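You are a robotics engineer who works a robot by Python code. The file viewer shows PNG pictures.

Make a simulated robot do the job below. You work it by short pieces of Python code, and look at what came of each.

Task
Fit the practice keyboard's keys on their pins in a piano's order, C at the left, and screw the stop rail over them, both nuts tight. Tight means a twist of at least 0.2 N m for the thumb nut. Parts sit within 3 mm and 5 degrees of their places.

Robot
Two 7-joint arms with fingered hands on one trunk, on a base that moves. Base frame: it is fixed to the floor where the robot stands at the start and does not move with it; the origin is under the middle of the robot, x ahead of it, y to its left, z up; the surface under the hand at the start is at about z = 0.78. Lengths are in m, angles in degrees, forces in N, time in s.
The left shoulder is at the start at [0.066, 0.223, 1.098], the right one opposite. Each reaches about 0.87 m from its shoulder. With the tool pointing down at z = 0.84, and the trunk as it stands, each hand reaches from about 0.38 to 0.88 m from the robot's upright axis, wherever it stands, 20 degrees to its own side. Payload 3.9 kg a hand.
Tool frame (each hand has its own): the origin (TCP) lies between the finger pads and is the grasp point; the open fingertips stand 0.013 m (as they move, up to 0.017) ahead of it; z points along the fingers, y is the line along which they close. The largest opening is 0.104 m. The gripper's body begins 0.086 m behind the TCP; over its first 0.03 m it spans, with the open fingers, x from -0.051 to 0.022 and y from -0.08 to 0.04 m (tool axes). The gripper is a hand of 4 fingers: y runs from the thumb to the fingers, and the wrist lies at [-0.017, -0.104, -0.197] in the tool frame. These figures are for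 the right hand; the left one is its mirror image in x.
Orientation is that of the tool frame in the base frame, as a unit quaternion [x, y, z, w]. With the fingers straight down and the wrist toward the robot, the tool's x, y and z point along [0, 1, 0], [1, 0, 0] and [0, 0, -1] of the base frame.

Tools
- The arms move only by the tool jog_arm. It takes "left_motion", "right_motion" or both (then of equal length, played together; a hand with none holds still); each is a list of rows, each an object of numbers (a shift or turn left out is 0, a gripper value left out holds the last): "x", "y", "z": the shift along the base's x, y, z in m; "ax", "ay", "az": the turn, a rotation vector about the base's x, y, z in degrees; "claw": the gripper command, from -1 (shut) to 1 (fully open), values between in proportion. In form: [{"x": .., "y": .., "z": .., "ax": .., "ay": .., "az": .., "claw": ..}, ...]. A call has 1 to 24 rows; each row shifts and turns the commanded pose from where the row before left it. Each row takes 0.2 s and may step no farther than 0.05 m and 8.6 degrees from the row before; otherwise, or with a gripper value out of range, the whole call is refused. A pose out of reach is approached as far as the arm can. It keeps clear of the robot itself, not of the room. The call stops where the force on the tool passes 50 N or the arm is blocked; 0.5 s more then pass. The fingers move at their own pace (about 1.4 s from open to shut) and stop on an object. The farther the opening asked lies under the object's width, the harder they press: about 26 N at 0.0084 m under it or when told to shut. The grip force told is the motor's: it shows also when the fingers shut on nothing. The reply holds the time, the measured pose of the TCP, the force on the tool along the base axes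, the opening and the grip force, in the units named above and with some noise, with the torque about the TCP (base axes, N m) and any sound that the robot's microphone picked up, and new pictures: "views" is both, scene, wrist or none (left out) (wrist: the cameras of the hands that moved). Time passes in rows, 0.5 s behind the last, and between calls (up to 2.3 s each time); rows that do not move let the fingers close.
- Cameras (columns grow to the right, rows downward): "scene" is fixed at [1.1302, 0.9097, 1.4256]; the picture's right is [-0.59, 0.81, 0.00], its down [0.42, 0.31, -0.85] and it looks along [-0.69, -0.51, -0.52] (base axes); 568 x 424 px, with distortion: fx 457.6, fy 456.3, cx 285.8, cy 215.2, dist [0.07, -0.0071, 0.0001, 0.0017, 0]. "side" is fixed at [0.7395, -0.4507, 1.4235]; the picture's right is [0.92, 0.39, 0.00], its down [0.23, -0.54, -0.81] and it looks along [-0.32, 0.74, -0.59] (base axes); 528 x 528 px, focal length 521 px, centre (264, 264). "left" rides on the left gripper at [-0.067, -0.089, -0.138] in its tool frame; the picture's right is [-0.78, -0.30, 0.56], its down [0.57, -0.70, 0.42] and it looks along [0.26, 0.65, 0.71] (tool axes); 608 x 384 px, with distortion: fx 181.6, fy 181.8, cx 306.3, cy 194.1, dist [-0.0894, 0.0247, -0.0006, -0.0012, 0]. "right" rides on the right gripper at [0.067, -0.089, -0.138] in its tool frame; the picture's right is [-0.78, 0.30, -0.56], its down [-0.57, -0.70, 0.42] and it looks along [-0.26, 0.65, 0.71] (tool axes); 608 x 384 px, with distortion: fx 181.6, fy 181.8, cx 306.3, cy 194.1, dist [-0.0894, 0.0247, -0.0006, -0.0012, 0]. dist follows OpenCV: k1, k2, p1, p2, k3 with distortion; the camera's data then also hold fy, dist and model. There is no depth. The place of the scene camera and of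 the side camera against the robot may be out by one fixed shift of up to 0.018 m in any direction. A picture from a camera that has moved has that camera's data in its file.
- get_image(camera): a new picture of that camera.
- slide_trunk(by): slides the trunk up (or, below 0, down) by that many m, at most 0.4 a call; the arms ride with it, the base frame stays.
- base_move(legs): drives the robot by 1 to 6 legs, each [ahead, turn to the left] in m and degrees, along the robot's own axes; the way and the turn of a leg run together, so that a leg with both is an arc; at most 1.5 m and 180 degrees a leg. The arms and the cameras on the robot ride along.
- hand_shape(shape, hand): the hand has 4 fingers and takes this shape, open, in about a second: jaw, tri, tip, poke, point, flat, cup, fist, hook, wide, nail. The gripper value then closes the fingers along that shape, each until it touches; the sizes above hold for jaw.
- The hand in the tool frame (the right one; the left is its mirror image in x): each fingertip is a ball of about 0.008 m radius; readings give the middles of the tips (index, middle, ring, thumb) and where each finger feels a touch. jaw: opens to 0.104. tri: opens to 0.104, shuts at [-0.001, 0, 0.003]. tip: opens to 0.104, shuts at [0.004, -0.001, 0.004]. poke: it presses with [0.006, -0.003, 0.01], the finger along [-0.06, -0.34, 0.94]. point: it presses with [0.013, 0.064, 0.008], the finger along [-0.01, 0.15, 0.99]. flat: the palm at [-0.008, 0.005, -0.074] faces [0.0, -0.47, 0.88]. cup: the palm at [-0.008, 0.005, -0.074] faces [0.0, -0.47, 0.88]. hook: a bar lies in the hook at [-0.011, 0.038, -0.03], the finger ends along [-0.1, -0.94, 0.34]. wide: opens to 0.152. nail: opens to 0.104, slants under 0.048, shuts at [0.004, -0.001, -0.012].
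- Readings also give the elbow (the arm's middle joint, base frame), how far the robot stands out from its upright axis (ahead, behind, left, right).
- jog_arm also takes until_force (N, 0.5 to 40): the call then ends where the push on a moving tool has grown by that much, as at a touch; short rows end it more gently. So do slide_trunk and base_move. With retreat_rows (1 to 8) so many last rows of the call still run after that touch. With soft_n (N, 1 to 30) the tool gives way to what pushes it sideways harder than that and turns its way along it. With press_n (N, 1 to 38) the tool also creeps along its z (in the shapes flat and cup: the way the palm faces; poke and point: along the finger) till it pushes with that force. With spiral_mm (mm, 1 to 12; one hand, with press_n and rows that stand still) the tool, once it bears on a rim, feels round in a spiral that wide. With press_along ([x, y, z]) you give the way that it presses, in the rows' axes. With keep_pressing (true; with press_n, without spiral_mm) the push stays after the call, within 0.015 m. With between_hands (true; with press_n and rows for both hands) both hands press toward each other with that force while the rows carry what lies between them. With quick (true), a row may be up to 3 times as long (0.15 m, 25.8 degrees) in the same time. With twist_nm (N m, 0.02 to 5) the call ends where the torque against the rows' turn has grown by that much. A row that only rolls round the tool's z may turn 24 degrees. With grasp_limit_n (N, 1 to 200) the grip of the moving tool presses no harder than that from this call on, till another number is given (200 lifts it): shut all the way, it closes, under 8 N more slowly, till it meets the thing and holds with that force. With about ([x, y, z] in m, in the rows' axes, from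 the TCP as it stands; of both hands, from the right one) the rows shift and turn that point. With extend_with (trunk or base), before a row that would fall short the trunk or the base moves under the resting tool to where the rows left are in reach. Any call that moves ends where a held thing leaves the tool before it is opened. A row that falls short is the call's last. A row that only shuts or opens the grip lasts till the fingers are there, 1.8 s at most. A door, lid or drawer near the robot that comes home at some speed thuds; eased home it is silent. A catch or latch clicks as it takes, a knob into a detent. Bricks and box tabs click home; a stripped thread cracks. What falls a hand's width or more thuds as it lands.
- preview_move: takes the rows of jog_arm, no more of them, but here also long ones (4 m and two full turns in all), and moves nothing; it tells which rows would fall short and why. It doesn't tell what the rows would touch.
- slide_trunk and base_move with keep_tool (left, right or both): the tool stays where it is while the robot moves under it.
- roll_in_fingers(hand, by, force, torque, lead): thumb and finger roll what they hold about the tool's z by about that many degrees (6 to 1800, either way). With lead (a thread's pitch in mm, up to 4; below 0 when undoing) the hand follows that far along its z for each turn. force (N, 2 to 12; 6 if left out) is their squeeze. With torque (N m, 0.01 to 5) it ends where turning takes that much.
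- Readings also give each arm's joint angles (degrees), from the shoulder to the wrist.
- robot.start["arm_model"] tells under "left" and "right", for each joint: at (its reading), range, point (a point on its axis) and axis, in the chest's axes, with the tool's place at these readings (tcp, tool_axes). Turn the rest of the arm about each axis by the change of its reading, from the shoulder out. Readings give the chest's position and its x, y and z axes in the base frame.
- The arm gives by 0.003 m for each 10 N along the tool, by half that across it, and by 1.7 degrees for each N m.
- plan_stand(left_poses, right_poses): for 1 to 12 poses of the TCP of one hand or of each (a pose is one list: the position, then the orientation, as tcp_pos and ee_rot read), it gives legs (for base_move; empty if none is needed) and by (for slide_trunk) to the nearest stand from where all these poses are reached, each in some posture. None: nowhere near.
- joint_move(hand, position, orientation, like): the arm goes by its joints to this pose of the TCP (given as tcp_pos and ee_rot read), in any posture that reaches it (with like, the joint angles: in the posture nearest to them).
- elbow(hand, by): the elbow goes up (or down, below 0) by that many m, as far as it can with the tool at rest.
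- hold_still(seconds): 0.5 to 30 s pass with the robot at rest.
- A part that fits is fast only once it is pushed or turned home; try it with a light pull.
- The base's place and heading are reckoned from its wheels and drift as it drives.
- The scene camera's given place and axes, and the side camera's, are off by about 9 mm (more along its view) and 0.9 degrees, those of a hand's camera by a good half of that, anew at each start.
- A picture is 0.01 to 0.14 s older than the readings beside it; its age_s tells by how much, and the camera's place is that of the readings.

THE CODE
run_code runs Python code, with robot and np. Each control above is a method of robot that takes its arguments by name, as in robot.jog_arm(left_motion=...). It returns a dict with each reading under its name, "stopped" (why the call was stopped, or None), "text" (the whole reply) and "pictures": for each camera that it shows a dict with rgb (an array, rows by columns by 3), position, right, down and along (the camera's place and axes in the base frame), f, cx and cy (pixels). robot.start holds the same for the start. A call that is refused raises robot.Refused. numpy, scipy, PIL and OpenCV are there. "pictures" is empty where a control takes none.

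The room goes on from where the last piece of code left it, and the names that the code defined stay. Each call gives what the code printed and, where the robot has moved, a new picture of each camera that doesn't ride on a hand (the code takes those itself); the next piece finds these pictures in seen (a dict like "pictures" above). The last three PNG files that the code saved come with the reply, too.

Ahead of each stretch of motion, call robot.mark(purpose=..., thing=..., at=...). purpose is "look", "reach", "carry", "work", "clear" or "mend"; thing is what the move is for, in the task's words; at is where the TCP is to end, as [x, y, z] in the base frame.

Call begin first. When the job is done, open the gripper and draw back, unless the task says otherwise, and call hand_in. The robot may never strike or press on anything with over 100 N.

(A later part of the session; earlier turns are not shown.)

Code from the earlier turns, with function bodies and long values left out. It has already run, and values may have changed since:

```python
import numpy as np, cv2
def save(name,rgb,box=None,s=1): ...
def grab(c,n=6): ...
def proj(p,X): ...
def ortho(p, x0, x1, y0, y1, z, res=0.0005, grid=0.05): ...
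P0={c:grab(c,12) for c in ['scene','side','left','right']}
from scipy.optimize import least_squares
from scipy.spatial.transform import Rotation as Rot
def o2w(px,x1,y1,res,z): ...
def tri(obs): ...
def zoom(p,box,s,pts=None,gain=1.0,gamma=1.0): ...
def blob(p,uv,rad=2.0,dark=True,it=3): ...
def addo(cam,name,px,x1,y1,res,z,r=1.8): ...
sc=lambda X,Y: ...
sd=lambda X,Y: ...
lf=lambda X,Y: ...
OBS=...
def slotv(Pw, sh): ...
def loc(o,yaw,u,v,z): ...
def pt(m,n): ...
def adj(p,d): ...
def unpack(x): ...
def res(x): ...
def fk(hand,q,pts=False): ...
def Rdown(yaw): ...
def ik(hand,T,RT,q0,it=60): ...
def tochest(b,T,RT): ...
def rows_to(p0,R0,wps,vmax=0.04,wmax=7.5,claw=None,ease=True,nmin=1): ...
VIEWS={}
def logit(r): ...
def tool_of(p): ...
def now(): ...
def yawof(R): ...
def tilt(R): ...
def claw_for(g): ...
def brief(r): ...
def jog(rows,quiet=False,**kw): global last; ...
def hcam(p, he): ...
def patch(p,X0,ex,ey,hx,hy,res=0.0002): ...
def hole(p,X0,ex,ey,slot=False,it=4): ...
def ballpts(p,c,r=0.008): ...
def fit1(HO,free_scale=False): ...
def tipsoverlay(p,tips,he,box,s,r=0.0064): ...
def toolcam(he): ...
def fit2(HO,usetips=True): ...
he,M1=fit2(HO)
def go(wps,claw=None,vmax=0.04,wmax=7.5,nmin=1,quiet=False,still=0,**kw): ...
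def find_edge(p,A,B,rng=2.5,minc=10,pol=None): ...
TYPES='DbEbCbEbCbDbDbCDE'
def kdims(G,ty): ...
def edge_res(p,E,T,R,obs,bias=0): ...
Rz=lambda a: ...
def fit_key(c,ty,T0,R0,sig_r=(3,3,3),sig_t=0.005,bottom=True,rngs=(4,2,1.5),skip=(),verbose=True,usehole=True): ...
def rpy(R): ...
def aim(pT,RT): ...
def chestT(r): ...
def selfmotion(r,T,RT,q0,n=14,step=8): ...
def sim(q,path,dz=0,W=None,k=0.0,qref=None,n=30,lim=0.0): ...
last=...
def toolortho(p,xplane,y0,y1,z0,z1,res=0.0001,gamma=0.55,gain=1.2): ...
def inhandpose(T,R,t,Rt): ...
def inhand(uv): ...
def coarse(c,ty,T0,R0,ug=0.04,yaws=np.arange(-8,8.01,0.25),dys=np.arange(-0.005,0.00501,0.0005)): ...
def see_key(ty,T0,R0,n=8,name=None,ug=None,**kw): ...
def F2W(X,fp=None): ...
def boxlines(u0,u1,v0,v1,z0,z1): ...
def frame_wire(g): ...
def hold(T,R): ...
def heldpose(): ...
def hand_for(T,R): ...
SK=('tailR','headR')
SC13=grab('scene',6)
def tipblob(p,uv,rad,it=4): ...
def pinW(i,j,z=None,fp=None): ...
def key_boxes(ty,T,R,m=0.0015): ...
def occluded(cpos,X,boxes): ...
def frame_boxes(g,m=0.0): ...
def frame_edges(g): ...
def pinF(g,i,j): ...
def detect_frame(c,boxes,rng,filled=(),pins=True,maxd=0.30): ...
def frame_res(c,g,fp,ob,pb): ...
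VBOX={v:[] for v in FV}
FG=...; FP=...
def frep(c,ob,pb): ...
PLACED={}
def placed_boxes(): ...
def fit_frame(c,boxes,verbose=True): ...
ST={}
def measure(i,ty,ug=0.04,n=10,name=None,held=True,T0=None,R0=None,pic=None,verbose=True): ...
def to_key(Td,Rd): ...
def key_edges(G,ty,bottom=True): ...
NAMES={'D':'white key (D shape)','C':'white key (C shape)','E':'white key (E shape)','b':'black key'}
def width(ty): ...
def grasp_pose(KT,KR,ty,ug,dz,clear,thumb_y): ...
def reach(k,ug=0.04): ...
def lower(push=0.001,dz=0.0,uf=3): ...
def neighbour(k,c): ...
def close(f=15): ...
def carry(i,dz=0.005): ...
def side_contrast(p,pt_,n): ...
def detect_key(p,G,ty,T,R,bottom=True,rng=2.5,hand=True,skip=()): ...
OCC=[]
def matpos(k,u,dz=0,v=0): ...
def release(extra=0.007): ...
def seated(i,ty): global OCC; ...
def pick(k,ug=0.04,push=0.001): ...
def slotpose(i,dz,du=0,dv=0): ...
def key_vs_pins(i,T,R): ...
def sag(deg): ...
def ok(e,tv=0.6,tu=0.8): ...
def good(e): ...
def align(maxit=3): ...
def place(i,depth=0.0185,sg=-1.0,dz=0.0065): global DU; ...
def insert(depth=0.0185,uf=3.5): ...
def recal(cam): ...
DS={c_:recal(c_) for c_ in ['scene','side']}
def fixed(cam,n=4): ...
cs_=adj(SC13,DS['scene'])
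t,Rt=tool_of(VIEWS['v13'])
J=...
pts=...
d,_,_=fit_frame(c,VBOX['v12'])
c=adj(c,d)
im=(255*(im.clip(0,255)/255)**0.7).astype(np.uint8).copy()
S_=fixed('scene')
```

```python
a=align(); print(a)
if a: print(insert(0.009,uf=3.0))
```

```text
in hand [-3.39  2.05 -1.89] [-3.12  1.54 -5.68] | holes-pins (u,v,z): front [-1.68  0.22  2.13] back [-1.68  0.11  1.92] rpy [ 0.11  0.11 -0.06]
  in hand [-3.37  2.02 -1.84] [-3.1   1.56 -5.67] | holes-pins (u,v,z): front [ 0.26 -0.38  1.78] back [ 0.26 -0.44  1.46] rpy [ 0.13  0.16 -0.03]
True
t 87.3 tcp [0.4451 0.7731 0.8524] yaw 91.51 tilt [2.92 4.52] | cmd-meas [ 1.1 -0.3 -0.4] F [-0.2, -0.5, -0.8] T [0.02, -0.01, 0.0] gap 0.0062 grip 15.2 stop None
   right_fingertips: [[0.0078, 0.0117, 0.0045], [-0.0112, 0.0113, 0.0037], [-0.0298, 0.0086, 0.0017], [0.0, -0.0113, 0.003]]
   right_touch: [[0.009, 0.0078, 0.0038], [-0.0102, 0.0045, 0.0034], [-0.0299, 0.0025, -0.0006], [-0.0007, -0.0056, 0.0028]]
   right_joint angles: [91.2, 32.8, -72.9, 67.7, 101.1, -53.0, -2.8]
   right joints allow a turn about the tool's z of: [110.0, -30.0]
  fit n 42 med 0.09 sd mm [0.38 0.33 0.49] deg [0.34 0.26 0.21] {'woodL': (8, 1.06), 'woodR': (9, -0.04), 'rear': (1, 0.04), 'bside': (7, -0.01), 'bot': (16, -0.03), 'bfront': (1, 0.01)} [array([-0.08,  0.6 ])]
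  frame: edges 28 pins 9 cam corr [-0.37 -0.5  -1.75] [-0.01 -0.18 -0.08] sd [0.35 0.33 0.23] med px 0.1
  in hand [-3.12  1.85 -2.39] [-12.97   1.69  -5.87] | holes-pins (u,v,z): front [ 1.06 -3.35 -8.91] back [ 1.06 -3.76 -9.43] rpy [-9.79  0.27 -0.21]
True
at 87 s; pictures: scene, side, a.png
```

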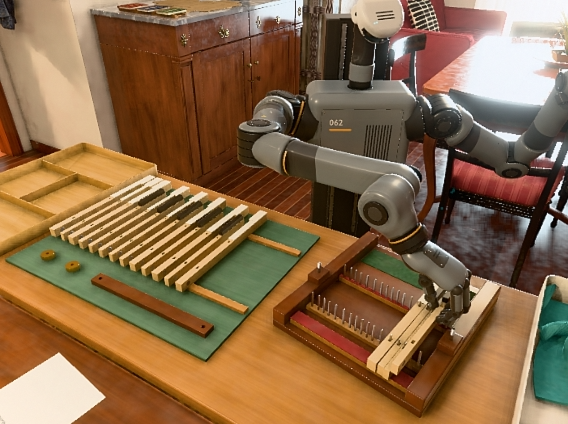

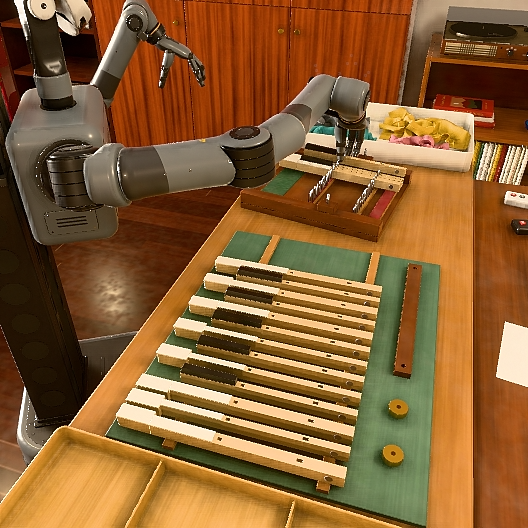

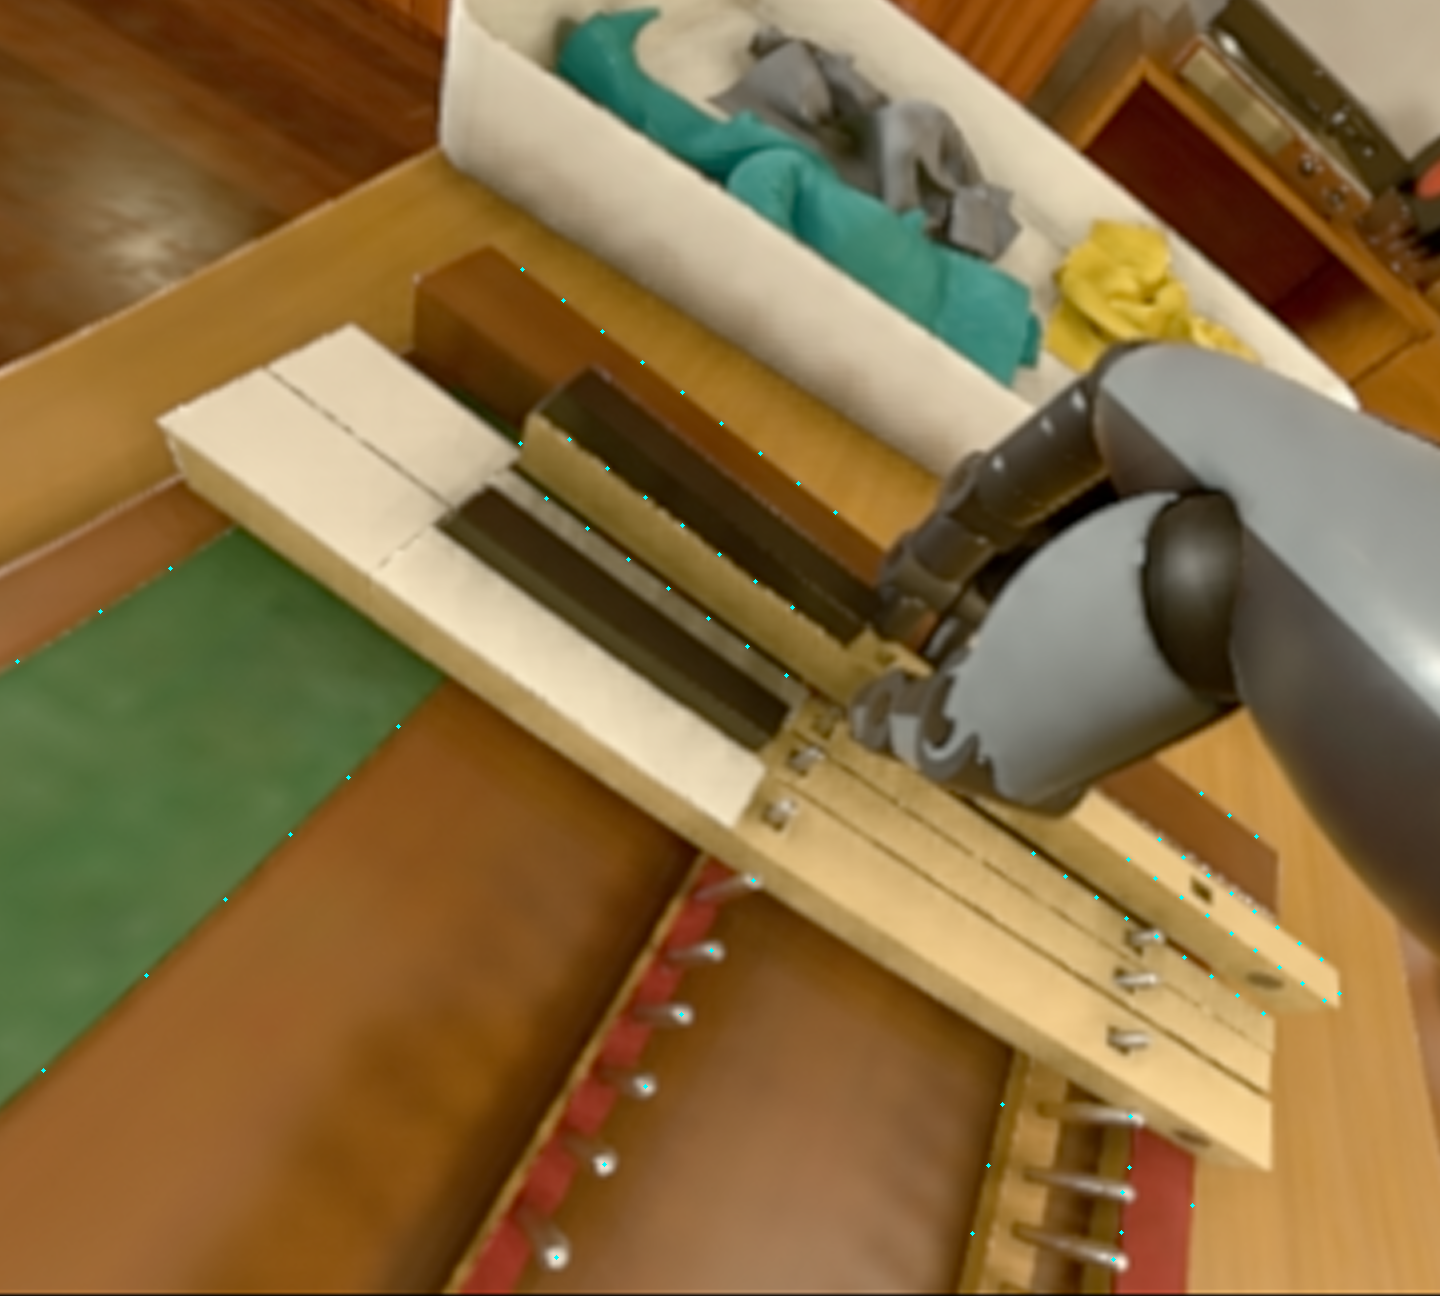

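```python
print(release(0.006))
S_=fixed('scene'); save('a.png',zoom(S_,(380,250,500,380),7))
```

```text
fit n 26 med 0.07 sd mm [2.21 2.24 3.31] deg [1.38 0.63 0.42] {'woodL': (8, -0.01), 'woodR': (10, 0.02), 'rear': (1, -0.0), 'bside': (7, -0.07)} [array([-0.04,  0.46])]
  frame: edges 29 pins 10 cam corr [-0.29 -0.49 -1.88] [ 0.01 -0.16 -0.09] sd [0.3  0.31 0.21] med px 0.08
  in hand [ -2.94   0.71 -26.04] [-6.14  1.82 -5.29] | holes-pins (u,v,z): front [  1.94  -0.67 -32.69] back [  1.94   0.04 -33.37] rpy [-2.94  0.36  0.37]
  seated
True
at 89 s; pictures: scene, side, b.png, a.png
```

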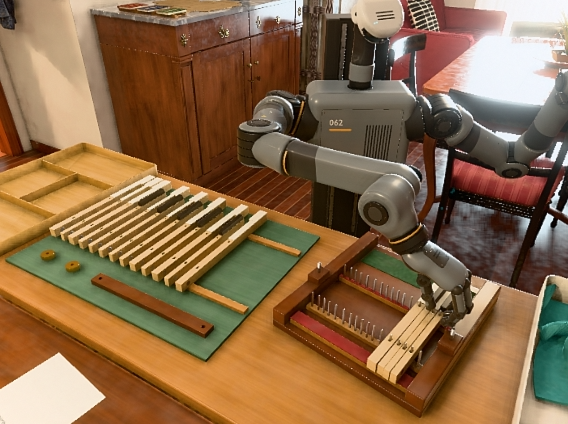

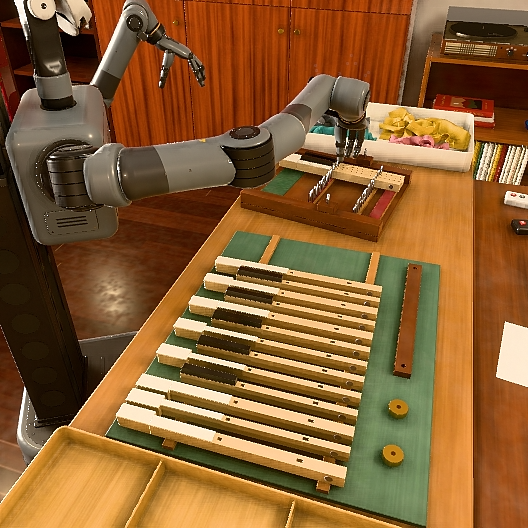

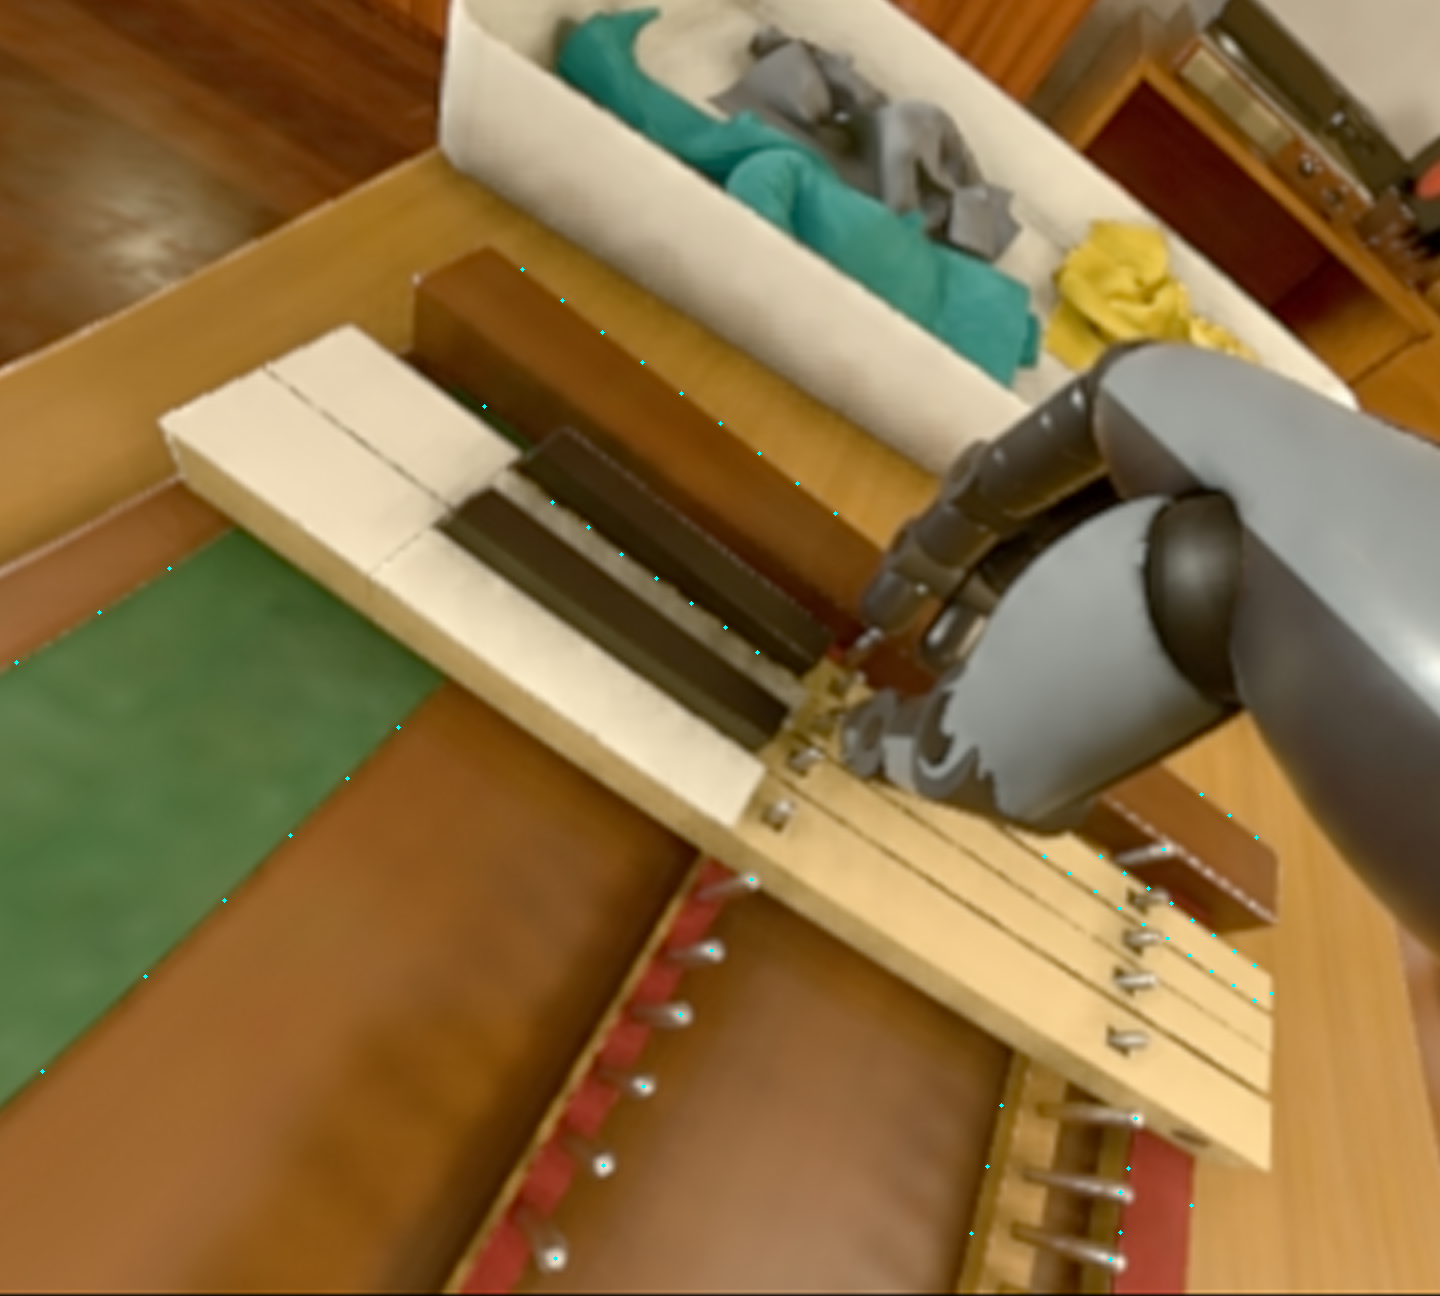

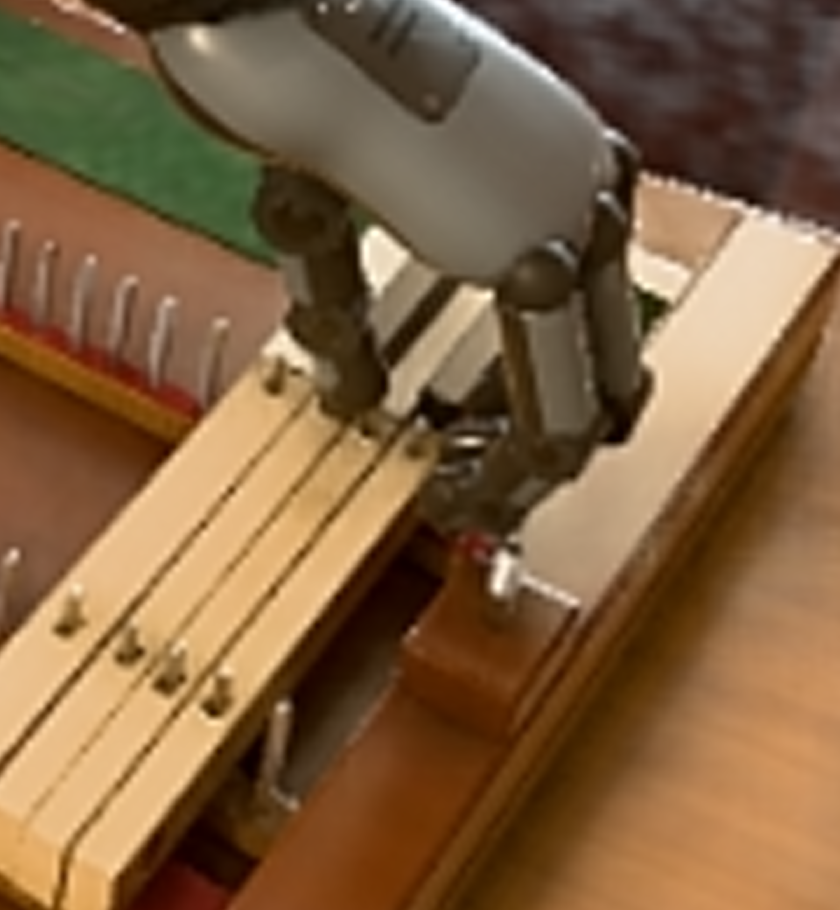

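```python
DU=0.0; PLACED[1]=('b',*slotpose(1,-0.0323,du=0.001))
def seated(i,ty):
    global OCC
    p=grab('right',10); c=hcam(p,he); T0,R0=slotpose(i,-0.0323,du=-DU)
    d,fo,pb=fit_frame(c,key_boxes(ty,T0,R0,0.002)+placed_boxes(),False); c2=adj(c,d)
    OCC=[(T,R,lo+0.0012,hi-0.0012) for T,R,lo,hi in placed_boxes()]
    sk=SK+(('bside',) if (i+1) in PLACED else ())
    try: T,R,ob=fit_key(c2,ty,T0,R0,sig_r=(0.7,1.0,0.3),sig_t=np.array([0.001,0.0005,0.003]),rngs=(3,1.5),skip=sk,usehole=False,verbose=False)
    finally: OCC=[]
    e,ang=key_vs_pins(i,T,R); e[:,0]+=DU*1000; n=len(ob)
    good_=abs(e[:,2].mean()+32.3)<1.2 and abs(ang[1])<0.7 and n>=10
    print('  after release: front',e[0].round(1),'back',e[1].round(1),ang.round(1),'n',n,'SEATED' if good_ else 'NOT seen seated')
    save('b.png',zoom(c2,(80,60,440,384),3.2,[o[2] for o in ob],gamma=0.7))
    if good_: PLACED[i]=(ty,T,R)
    return good_
def insert(depth=0.0185,uf=3.5):
    global OCC
    i=ST['i']; ty=TYPES[ST['k']]; e=ST['e']; z0=e[:,2].mean()/1000
    robot.mark(purpose='carry',thing=NAMES[ty]+' onto its pins',at=[float(v) for v in now()[0]-[0,0,z0+depth]])
    d=Rz(FP[2])@np.r_[-e[:,:2].mean(0)/1000*0.8,0]
    zs=[]; z=z0
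    while z>-depth+1e-5:
        s=0.0014 if z>-0.0022 else 0.0025 if z>-0.005 else 0.0042
        if z>0.003: s=z-0.0015
        s=min(s,z+depth); zs.append(s); z-=s
    rows=[dict(z=-float(s)) for s in zs]; rows[0].update(x=float(d[0]),y=float(d[1]))
    r=jog(rows+[dict(x=0.0)],until_force=uf,quiet=True)
    p=grab('right',8); c=hcam(p,he); T0,R0=heldpose()
    T,R,ob=fit_key(c,ty,T0,R0,sig_r=(0.5,1.5,1.5),sig_t=0.001,rngs=(3,1.5),skip=SK+('bot','both'),verbose=False)
    d_,fo,pb=fit_frame(c,key_boxes(ty,T,R,0.002)+placed_boxes(),False); c2=adj(c,d_); Rd=Rot.from_rotvec(d_[3:]).as_matrix()
    T2=c2['position']+Rd@(T-c['position']); e,ang=key_vs_pins(i,T2,Rd@R); ST.update(e=e,ang=ang)
    print('  inserted: front',e[0].round(1),'back',e[1].round(1),'shift in hand',((T-T0)*1000).round(1),rpy(R0.T@R).round(1),'F',r['right_ft_force'],'stopped' if r['stopped'] else '')
    save('a.png',zoom(c2,(80,60,440,384),3.2,[o[2] for o in ob],gamma=0.7))
    return e[:,2].max()<-min(12,depth*1000-2.5) and abs(ang[1])<1.5
print(pick(4,ug=0.003))
```

```text
t 92.0 tcp [0.4825 0.3024 0.8259] yaw 98.24 tilt [-0.79  6.05] | cmd-meas [1.  1.  0.6] F [-0.1, 0.0, 0.3] T [-0.04, 0.01, -0.01] gap 0.0167 grip 0.1 stop None
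   right_fingertips: [[0.0085, 0.0152, 0.0035], [-0.0105, 0.0176, 0.0041], [-0.0307, 0.0166, 0.0004], [-0.0002, -0.0167, 0.0032]]
   right_joint angles: [65.4, 113.6, -64.9, 119.0, 140.3, -59.6, -48.9]
   right joints allow a turn about the tool's z of: [60.0, -150.0]
  fit n 51 med 0.04 sd mm [0.31 0.1  0.15] deg [0.22 0.13 0.07] {'woodL': (8, 0.02), 'tailL': (8, 0.05), 'headL': (5, -0.09), 'woodR': (9, -0.0), 'rear': (1, 0.03), 'front': (2, -0.0), 'bot': (14, -0.02), 'both': (4, 0.04)} [array([ 0.02, -0.08])]
  key [0.4807 0.3025 0.8139] rpy [-0.34  0.04  5.31] in hand [ -1.77   0.33 -11.96] [-0.42 -0.07 -2.93]
  to go (mm) [  0.61  -0.69 -10.56] key vs mat model [-0.5 -0.3 -0.7]
t 93.1 tcp [0.4822 0.3047 0.8164] yaw 98.19 tilt [-0.78  6.07] | cmd-meas [ 1.9 -0.9 -0.4] F [-0.3, -0.4, 0.4] T [-0.01, -0.01, 0.02] gap 0.0168 grip 0.0 stop None
   right_fingertips: [[0.0085, 0.0152, 0.0035], [-0.0105, 0.0176, 0.0041], [-0.0307, 0.0166, 0.0004], [-0.0001, -0.0181, 0.0034]]
   right_joint angles: [64.5, 112.9, -65.5, 119.1, 139.7, -58.3, -49.5]
   right joints allow a turn about the tool's z of: [60.0, -150.0]
  fit n 49 med 0.03 sd mm [0.42 0.13 0.18] deg [0.26 0.2  0.13] {'woodL': (8, 0.02), 'tailL': (8, 0.02), 'headL': (5, -0.07), 'woodR': (9, -0.01), 'rear': (1, 0.22), 'front': (2, 0.0), 'bot': (12, -0.02), 'both': (4, 0.08)} [array([-0.07, -0.09])]
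  key [0.4799 0.3047 0.8155] rpy [-0.3  -0.05  5.06] in hand [-2.25  0.28 -0.89] [-0.38 -0.17 -3.13]
  thumb centre: depth 4.0, off the face 9.2 mm
t 94.4 tcp [0.4823 0.3046 0.8162] yaw 98.19 tilt [-0.77  6.06] | cmd-meas [ 1.8 -0.8 -0.3] F [0.6, -0.4, -0.2] T [-0.04, 0.01, 0.01] gap 0.0106 grip 14.6 stop None
   right_mean force: [-0.22, 0.01, 0.17]
   right_fingertips: [[0.0078, 0.0133, 0.0042], [-0.0115, 0.0124, 0.0035], [-0.0301, 0.0094, -0.0002], [-0.0004, -0.0143, 0.0035]]
   right_touch: [[0.008, 0.0079, 0.0046], [-0.0109, 0.0064, 0.0031], [-0.0291, 0.0052, 0.0003], [-0.0002, -0.0092, 0.0032]]
   right_joint angles: [64.5, 112.9, -65.6, 119.1, 139.7, -58.3, -49.5]
   right joints allow a turn about the tool's z of: [60.0, -150.0]
  fit n 52 med 0.04 sd mm [0.37 0.11 0.16] deg [0.24 0.18 0.11] {'woodL': (8, 0.03), 'tailL': (8, 0.04), 'headL': (5, -0.04), 'woodR': (10, -0.02), 'rear': (1, 0.22), 'front': (2, -0.0), 'bot': (14, -0.01), 'both': (4, 0.04)} [array([-0.04, -0.08])]
  key [0.48   0.3048 0.8156] rpy [-0.51 -0.02  3.59] in hand [-2.26  0.47 -0.6 ] [-0.6  -0.13 -4.59]
  tips in key frame [[-6.3, 13.3, -4.0], [13.0, 14.0, -5.4], [32.0, 12.5, -3.7], [4.1, -13.6, -4.5]]
True
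at 94 s; pictures: scene, side, a.png
```

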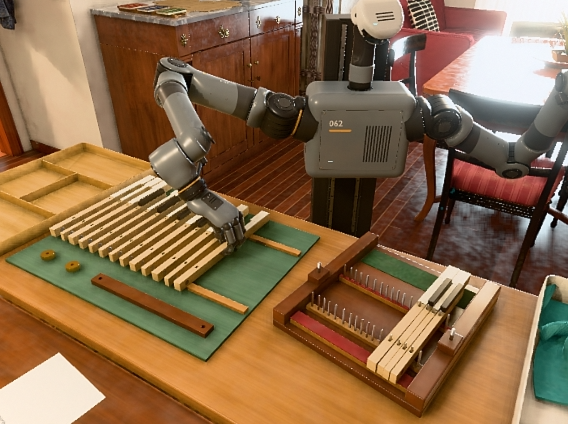

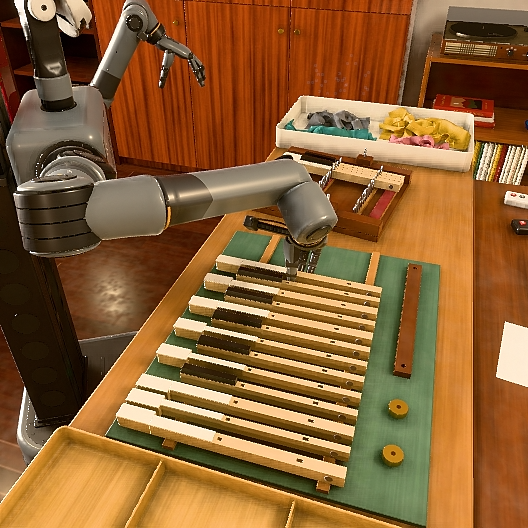

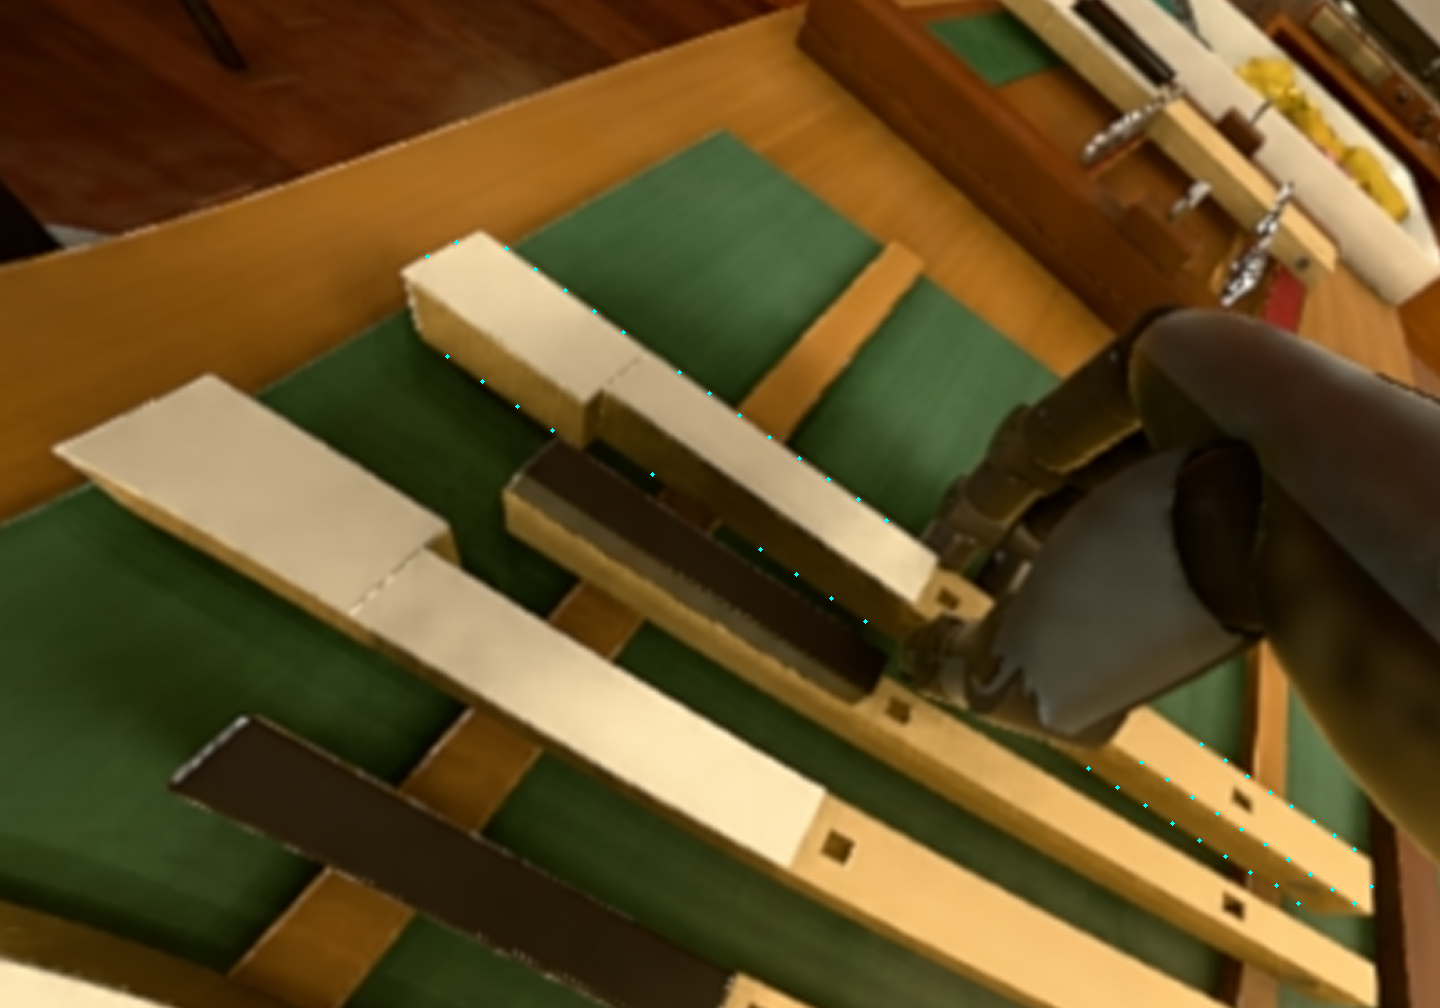

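```python
DU=-0.0003; sag(0.3); e=carry(0,0.007)
a=align(); print(a)
if a: print(insert(0.008,uf=3.0)); print([l for l in last['text'].split('\n') if 'touch' in l])
```

```text
t 98.7 tcp [0.442  0.7867 0.8661] yaw 90.37 tilt [0.51 5.66] | cmd-meas [ 2.3  1.1 -0.4] F [1.0, 0.2, -0.9] T [0.02, 0.01, -0.03] gap 0.0102 grip 14.8 stop None
   right_fingertips: [[0.0078, 0.0133, 0.0042], [-0.0104, 0.0117, 0.0034], [-0.0301, 0.0094, -0.0002], [-0.0004, -0.0143, 0.0035]]
   right_touch: [[0.0074, 0.0072, 0.0046], [-0.0107, 0.006, 0.0036], [-0.0296, 0.0049, -0.0001], [0.0007, -0.0085, 0.0028]]
   right_joint angles: [93.7, 26.9, -70.5, 58.1, 102.1, -58.8, -4.3]
   right joints allow a turn about the tool's z of: [90.0, -20.0]
  fit n 53 med 0.03 sd mm [0.31 0.1  0.13] deg [0.25 0.12 0.08] {'woodL': (8, -0.07), 'tailL': (8, 0.02), 'headL': (5, -0.1), 'woodR': (9, 0.05), 'rear': (1, -0.0), 'front': (2, 0.01), 'bot': (16, 0.02), 'both': (4, 0.01)} [array([-0.06, -0.04])]
  frame: edges 14 pins 7 cam corr [ 0.73  0.19 -1.23] [ 0.03 -0.08  0.02] sd [0.39 0.39 0.2 ] med px 0.16
  in hand [-2.38  0.54 -0.78] [-0.48 -0.01 -4.81] | holes-pins (u,v,z): front [-0.72 -1.71  6.56] back [-0.72 -2.11  7.3 ] rpy [ 0.12 -0.38 -0.21]
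  in hand [-2.39  0.57 -0.76] [-0.51 -0.03 -4.82] | holes-pins (u,v,z): front [0.26 0.34 2.52] back [0.26 0.04 2.39] rpy [ 0.05  0.07 -0.16]
True
  inserted: front [ 1.4  0.4 -8.1] back [ 1.4  0.  -8.6] shift in hand [ 0.8 -0.2  0.2] [-0.1  0.2 -0.1] F [-0.5, 0.1, 1.5] 
True
['right_touch: [[0.0084, 0.0079, 0.0041], [-0.01, 0.006, 0.0041], [-0.0306, 0.0062, 0.0034], [-0.0001, -0.0088, 0.0031]]']
at 102 s; pictures: scene, side, a.png
```

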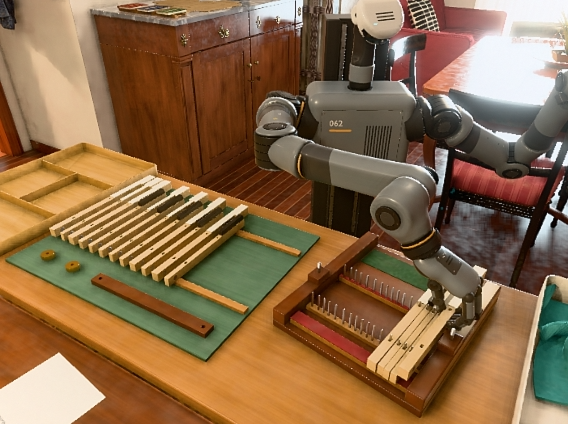

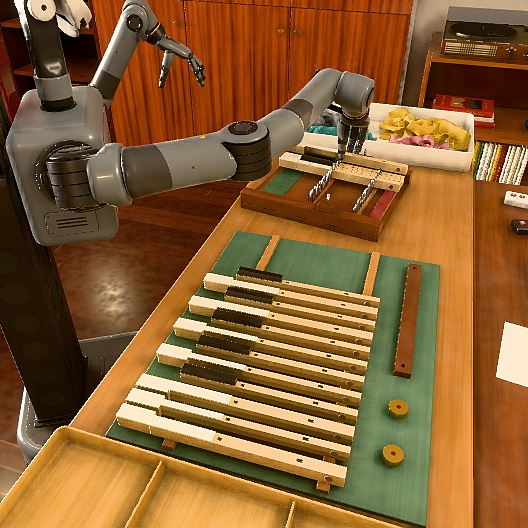

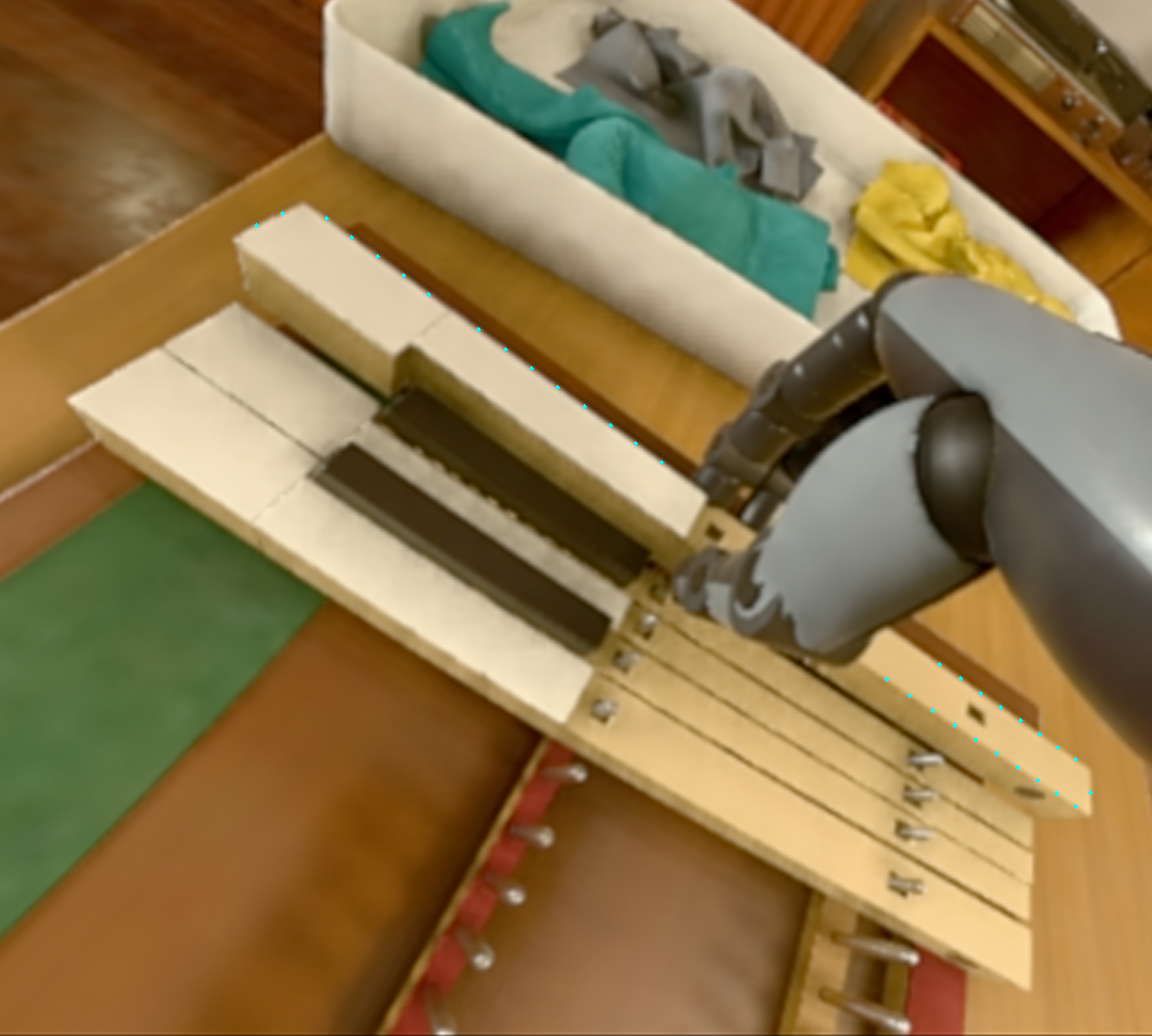

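```python
print(release(0.006)); brief(last)
S_=fixed('scene'); save('a.png',zoom(S_,(360,250,510,410),6))
```

```text
after release: front [ -0.4   0.1 -32. ] back [ -0.4   0.8 -31.9] [-0.3 -0.   0.4] n 31 SEATED
True
t 103.1 tcp [0.4454 0.789  0.8524] yaw 90.55 tilt [0.57 6.05] | cmd-meas [-0.3  0.3 -1.7] F [-0.2, -1.5, 1.3] T [0.06, -0.04, -0.03] gap 0.0202 grip 0.0 stop None
   right_mean force: [-0.09, -0.28, 1.16]
   right_fingertips: [[0.0076, 0.0195, 0.0041], [-0.0113, 0.0186, 0.004], [-0.031, 0.0221, 0.0004], [-0.0008, -0.0197, 0.0023]]
   right_touch: [-, -, [-0.0364, 0.0203, 0.0085], -]
   right_joint angles: [92.4, 25.7, -70.3, 56.7, 101.7, -58.1, -5.3]
   right joints allow a turn about the tool's z of: [90.0, -20.0]
at 103 s; pictures: scene, side, b.png, a.png
```

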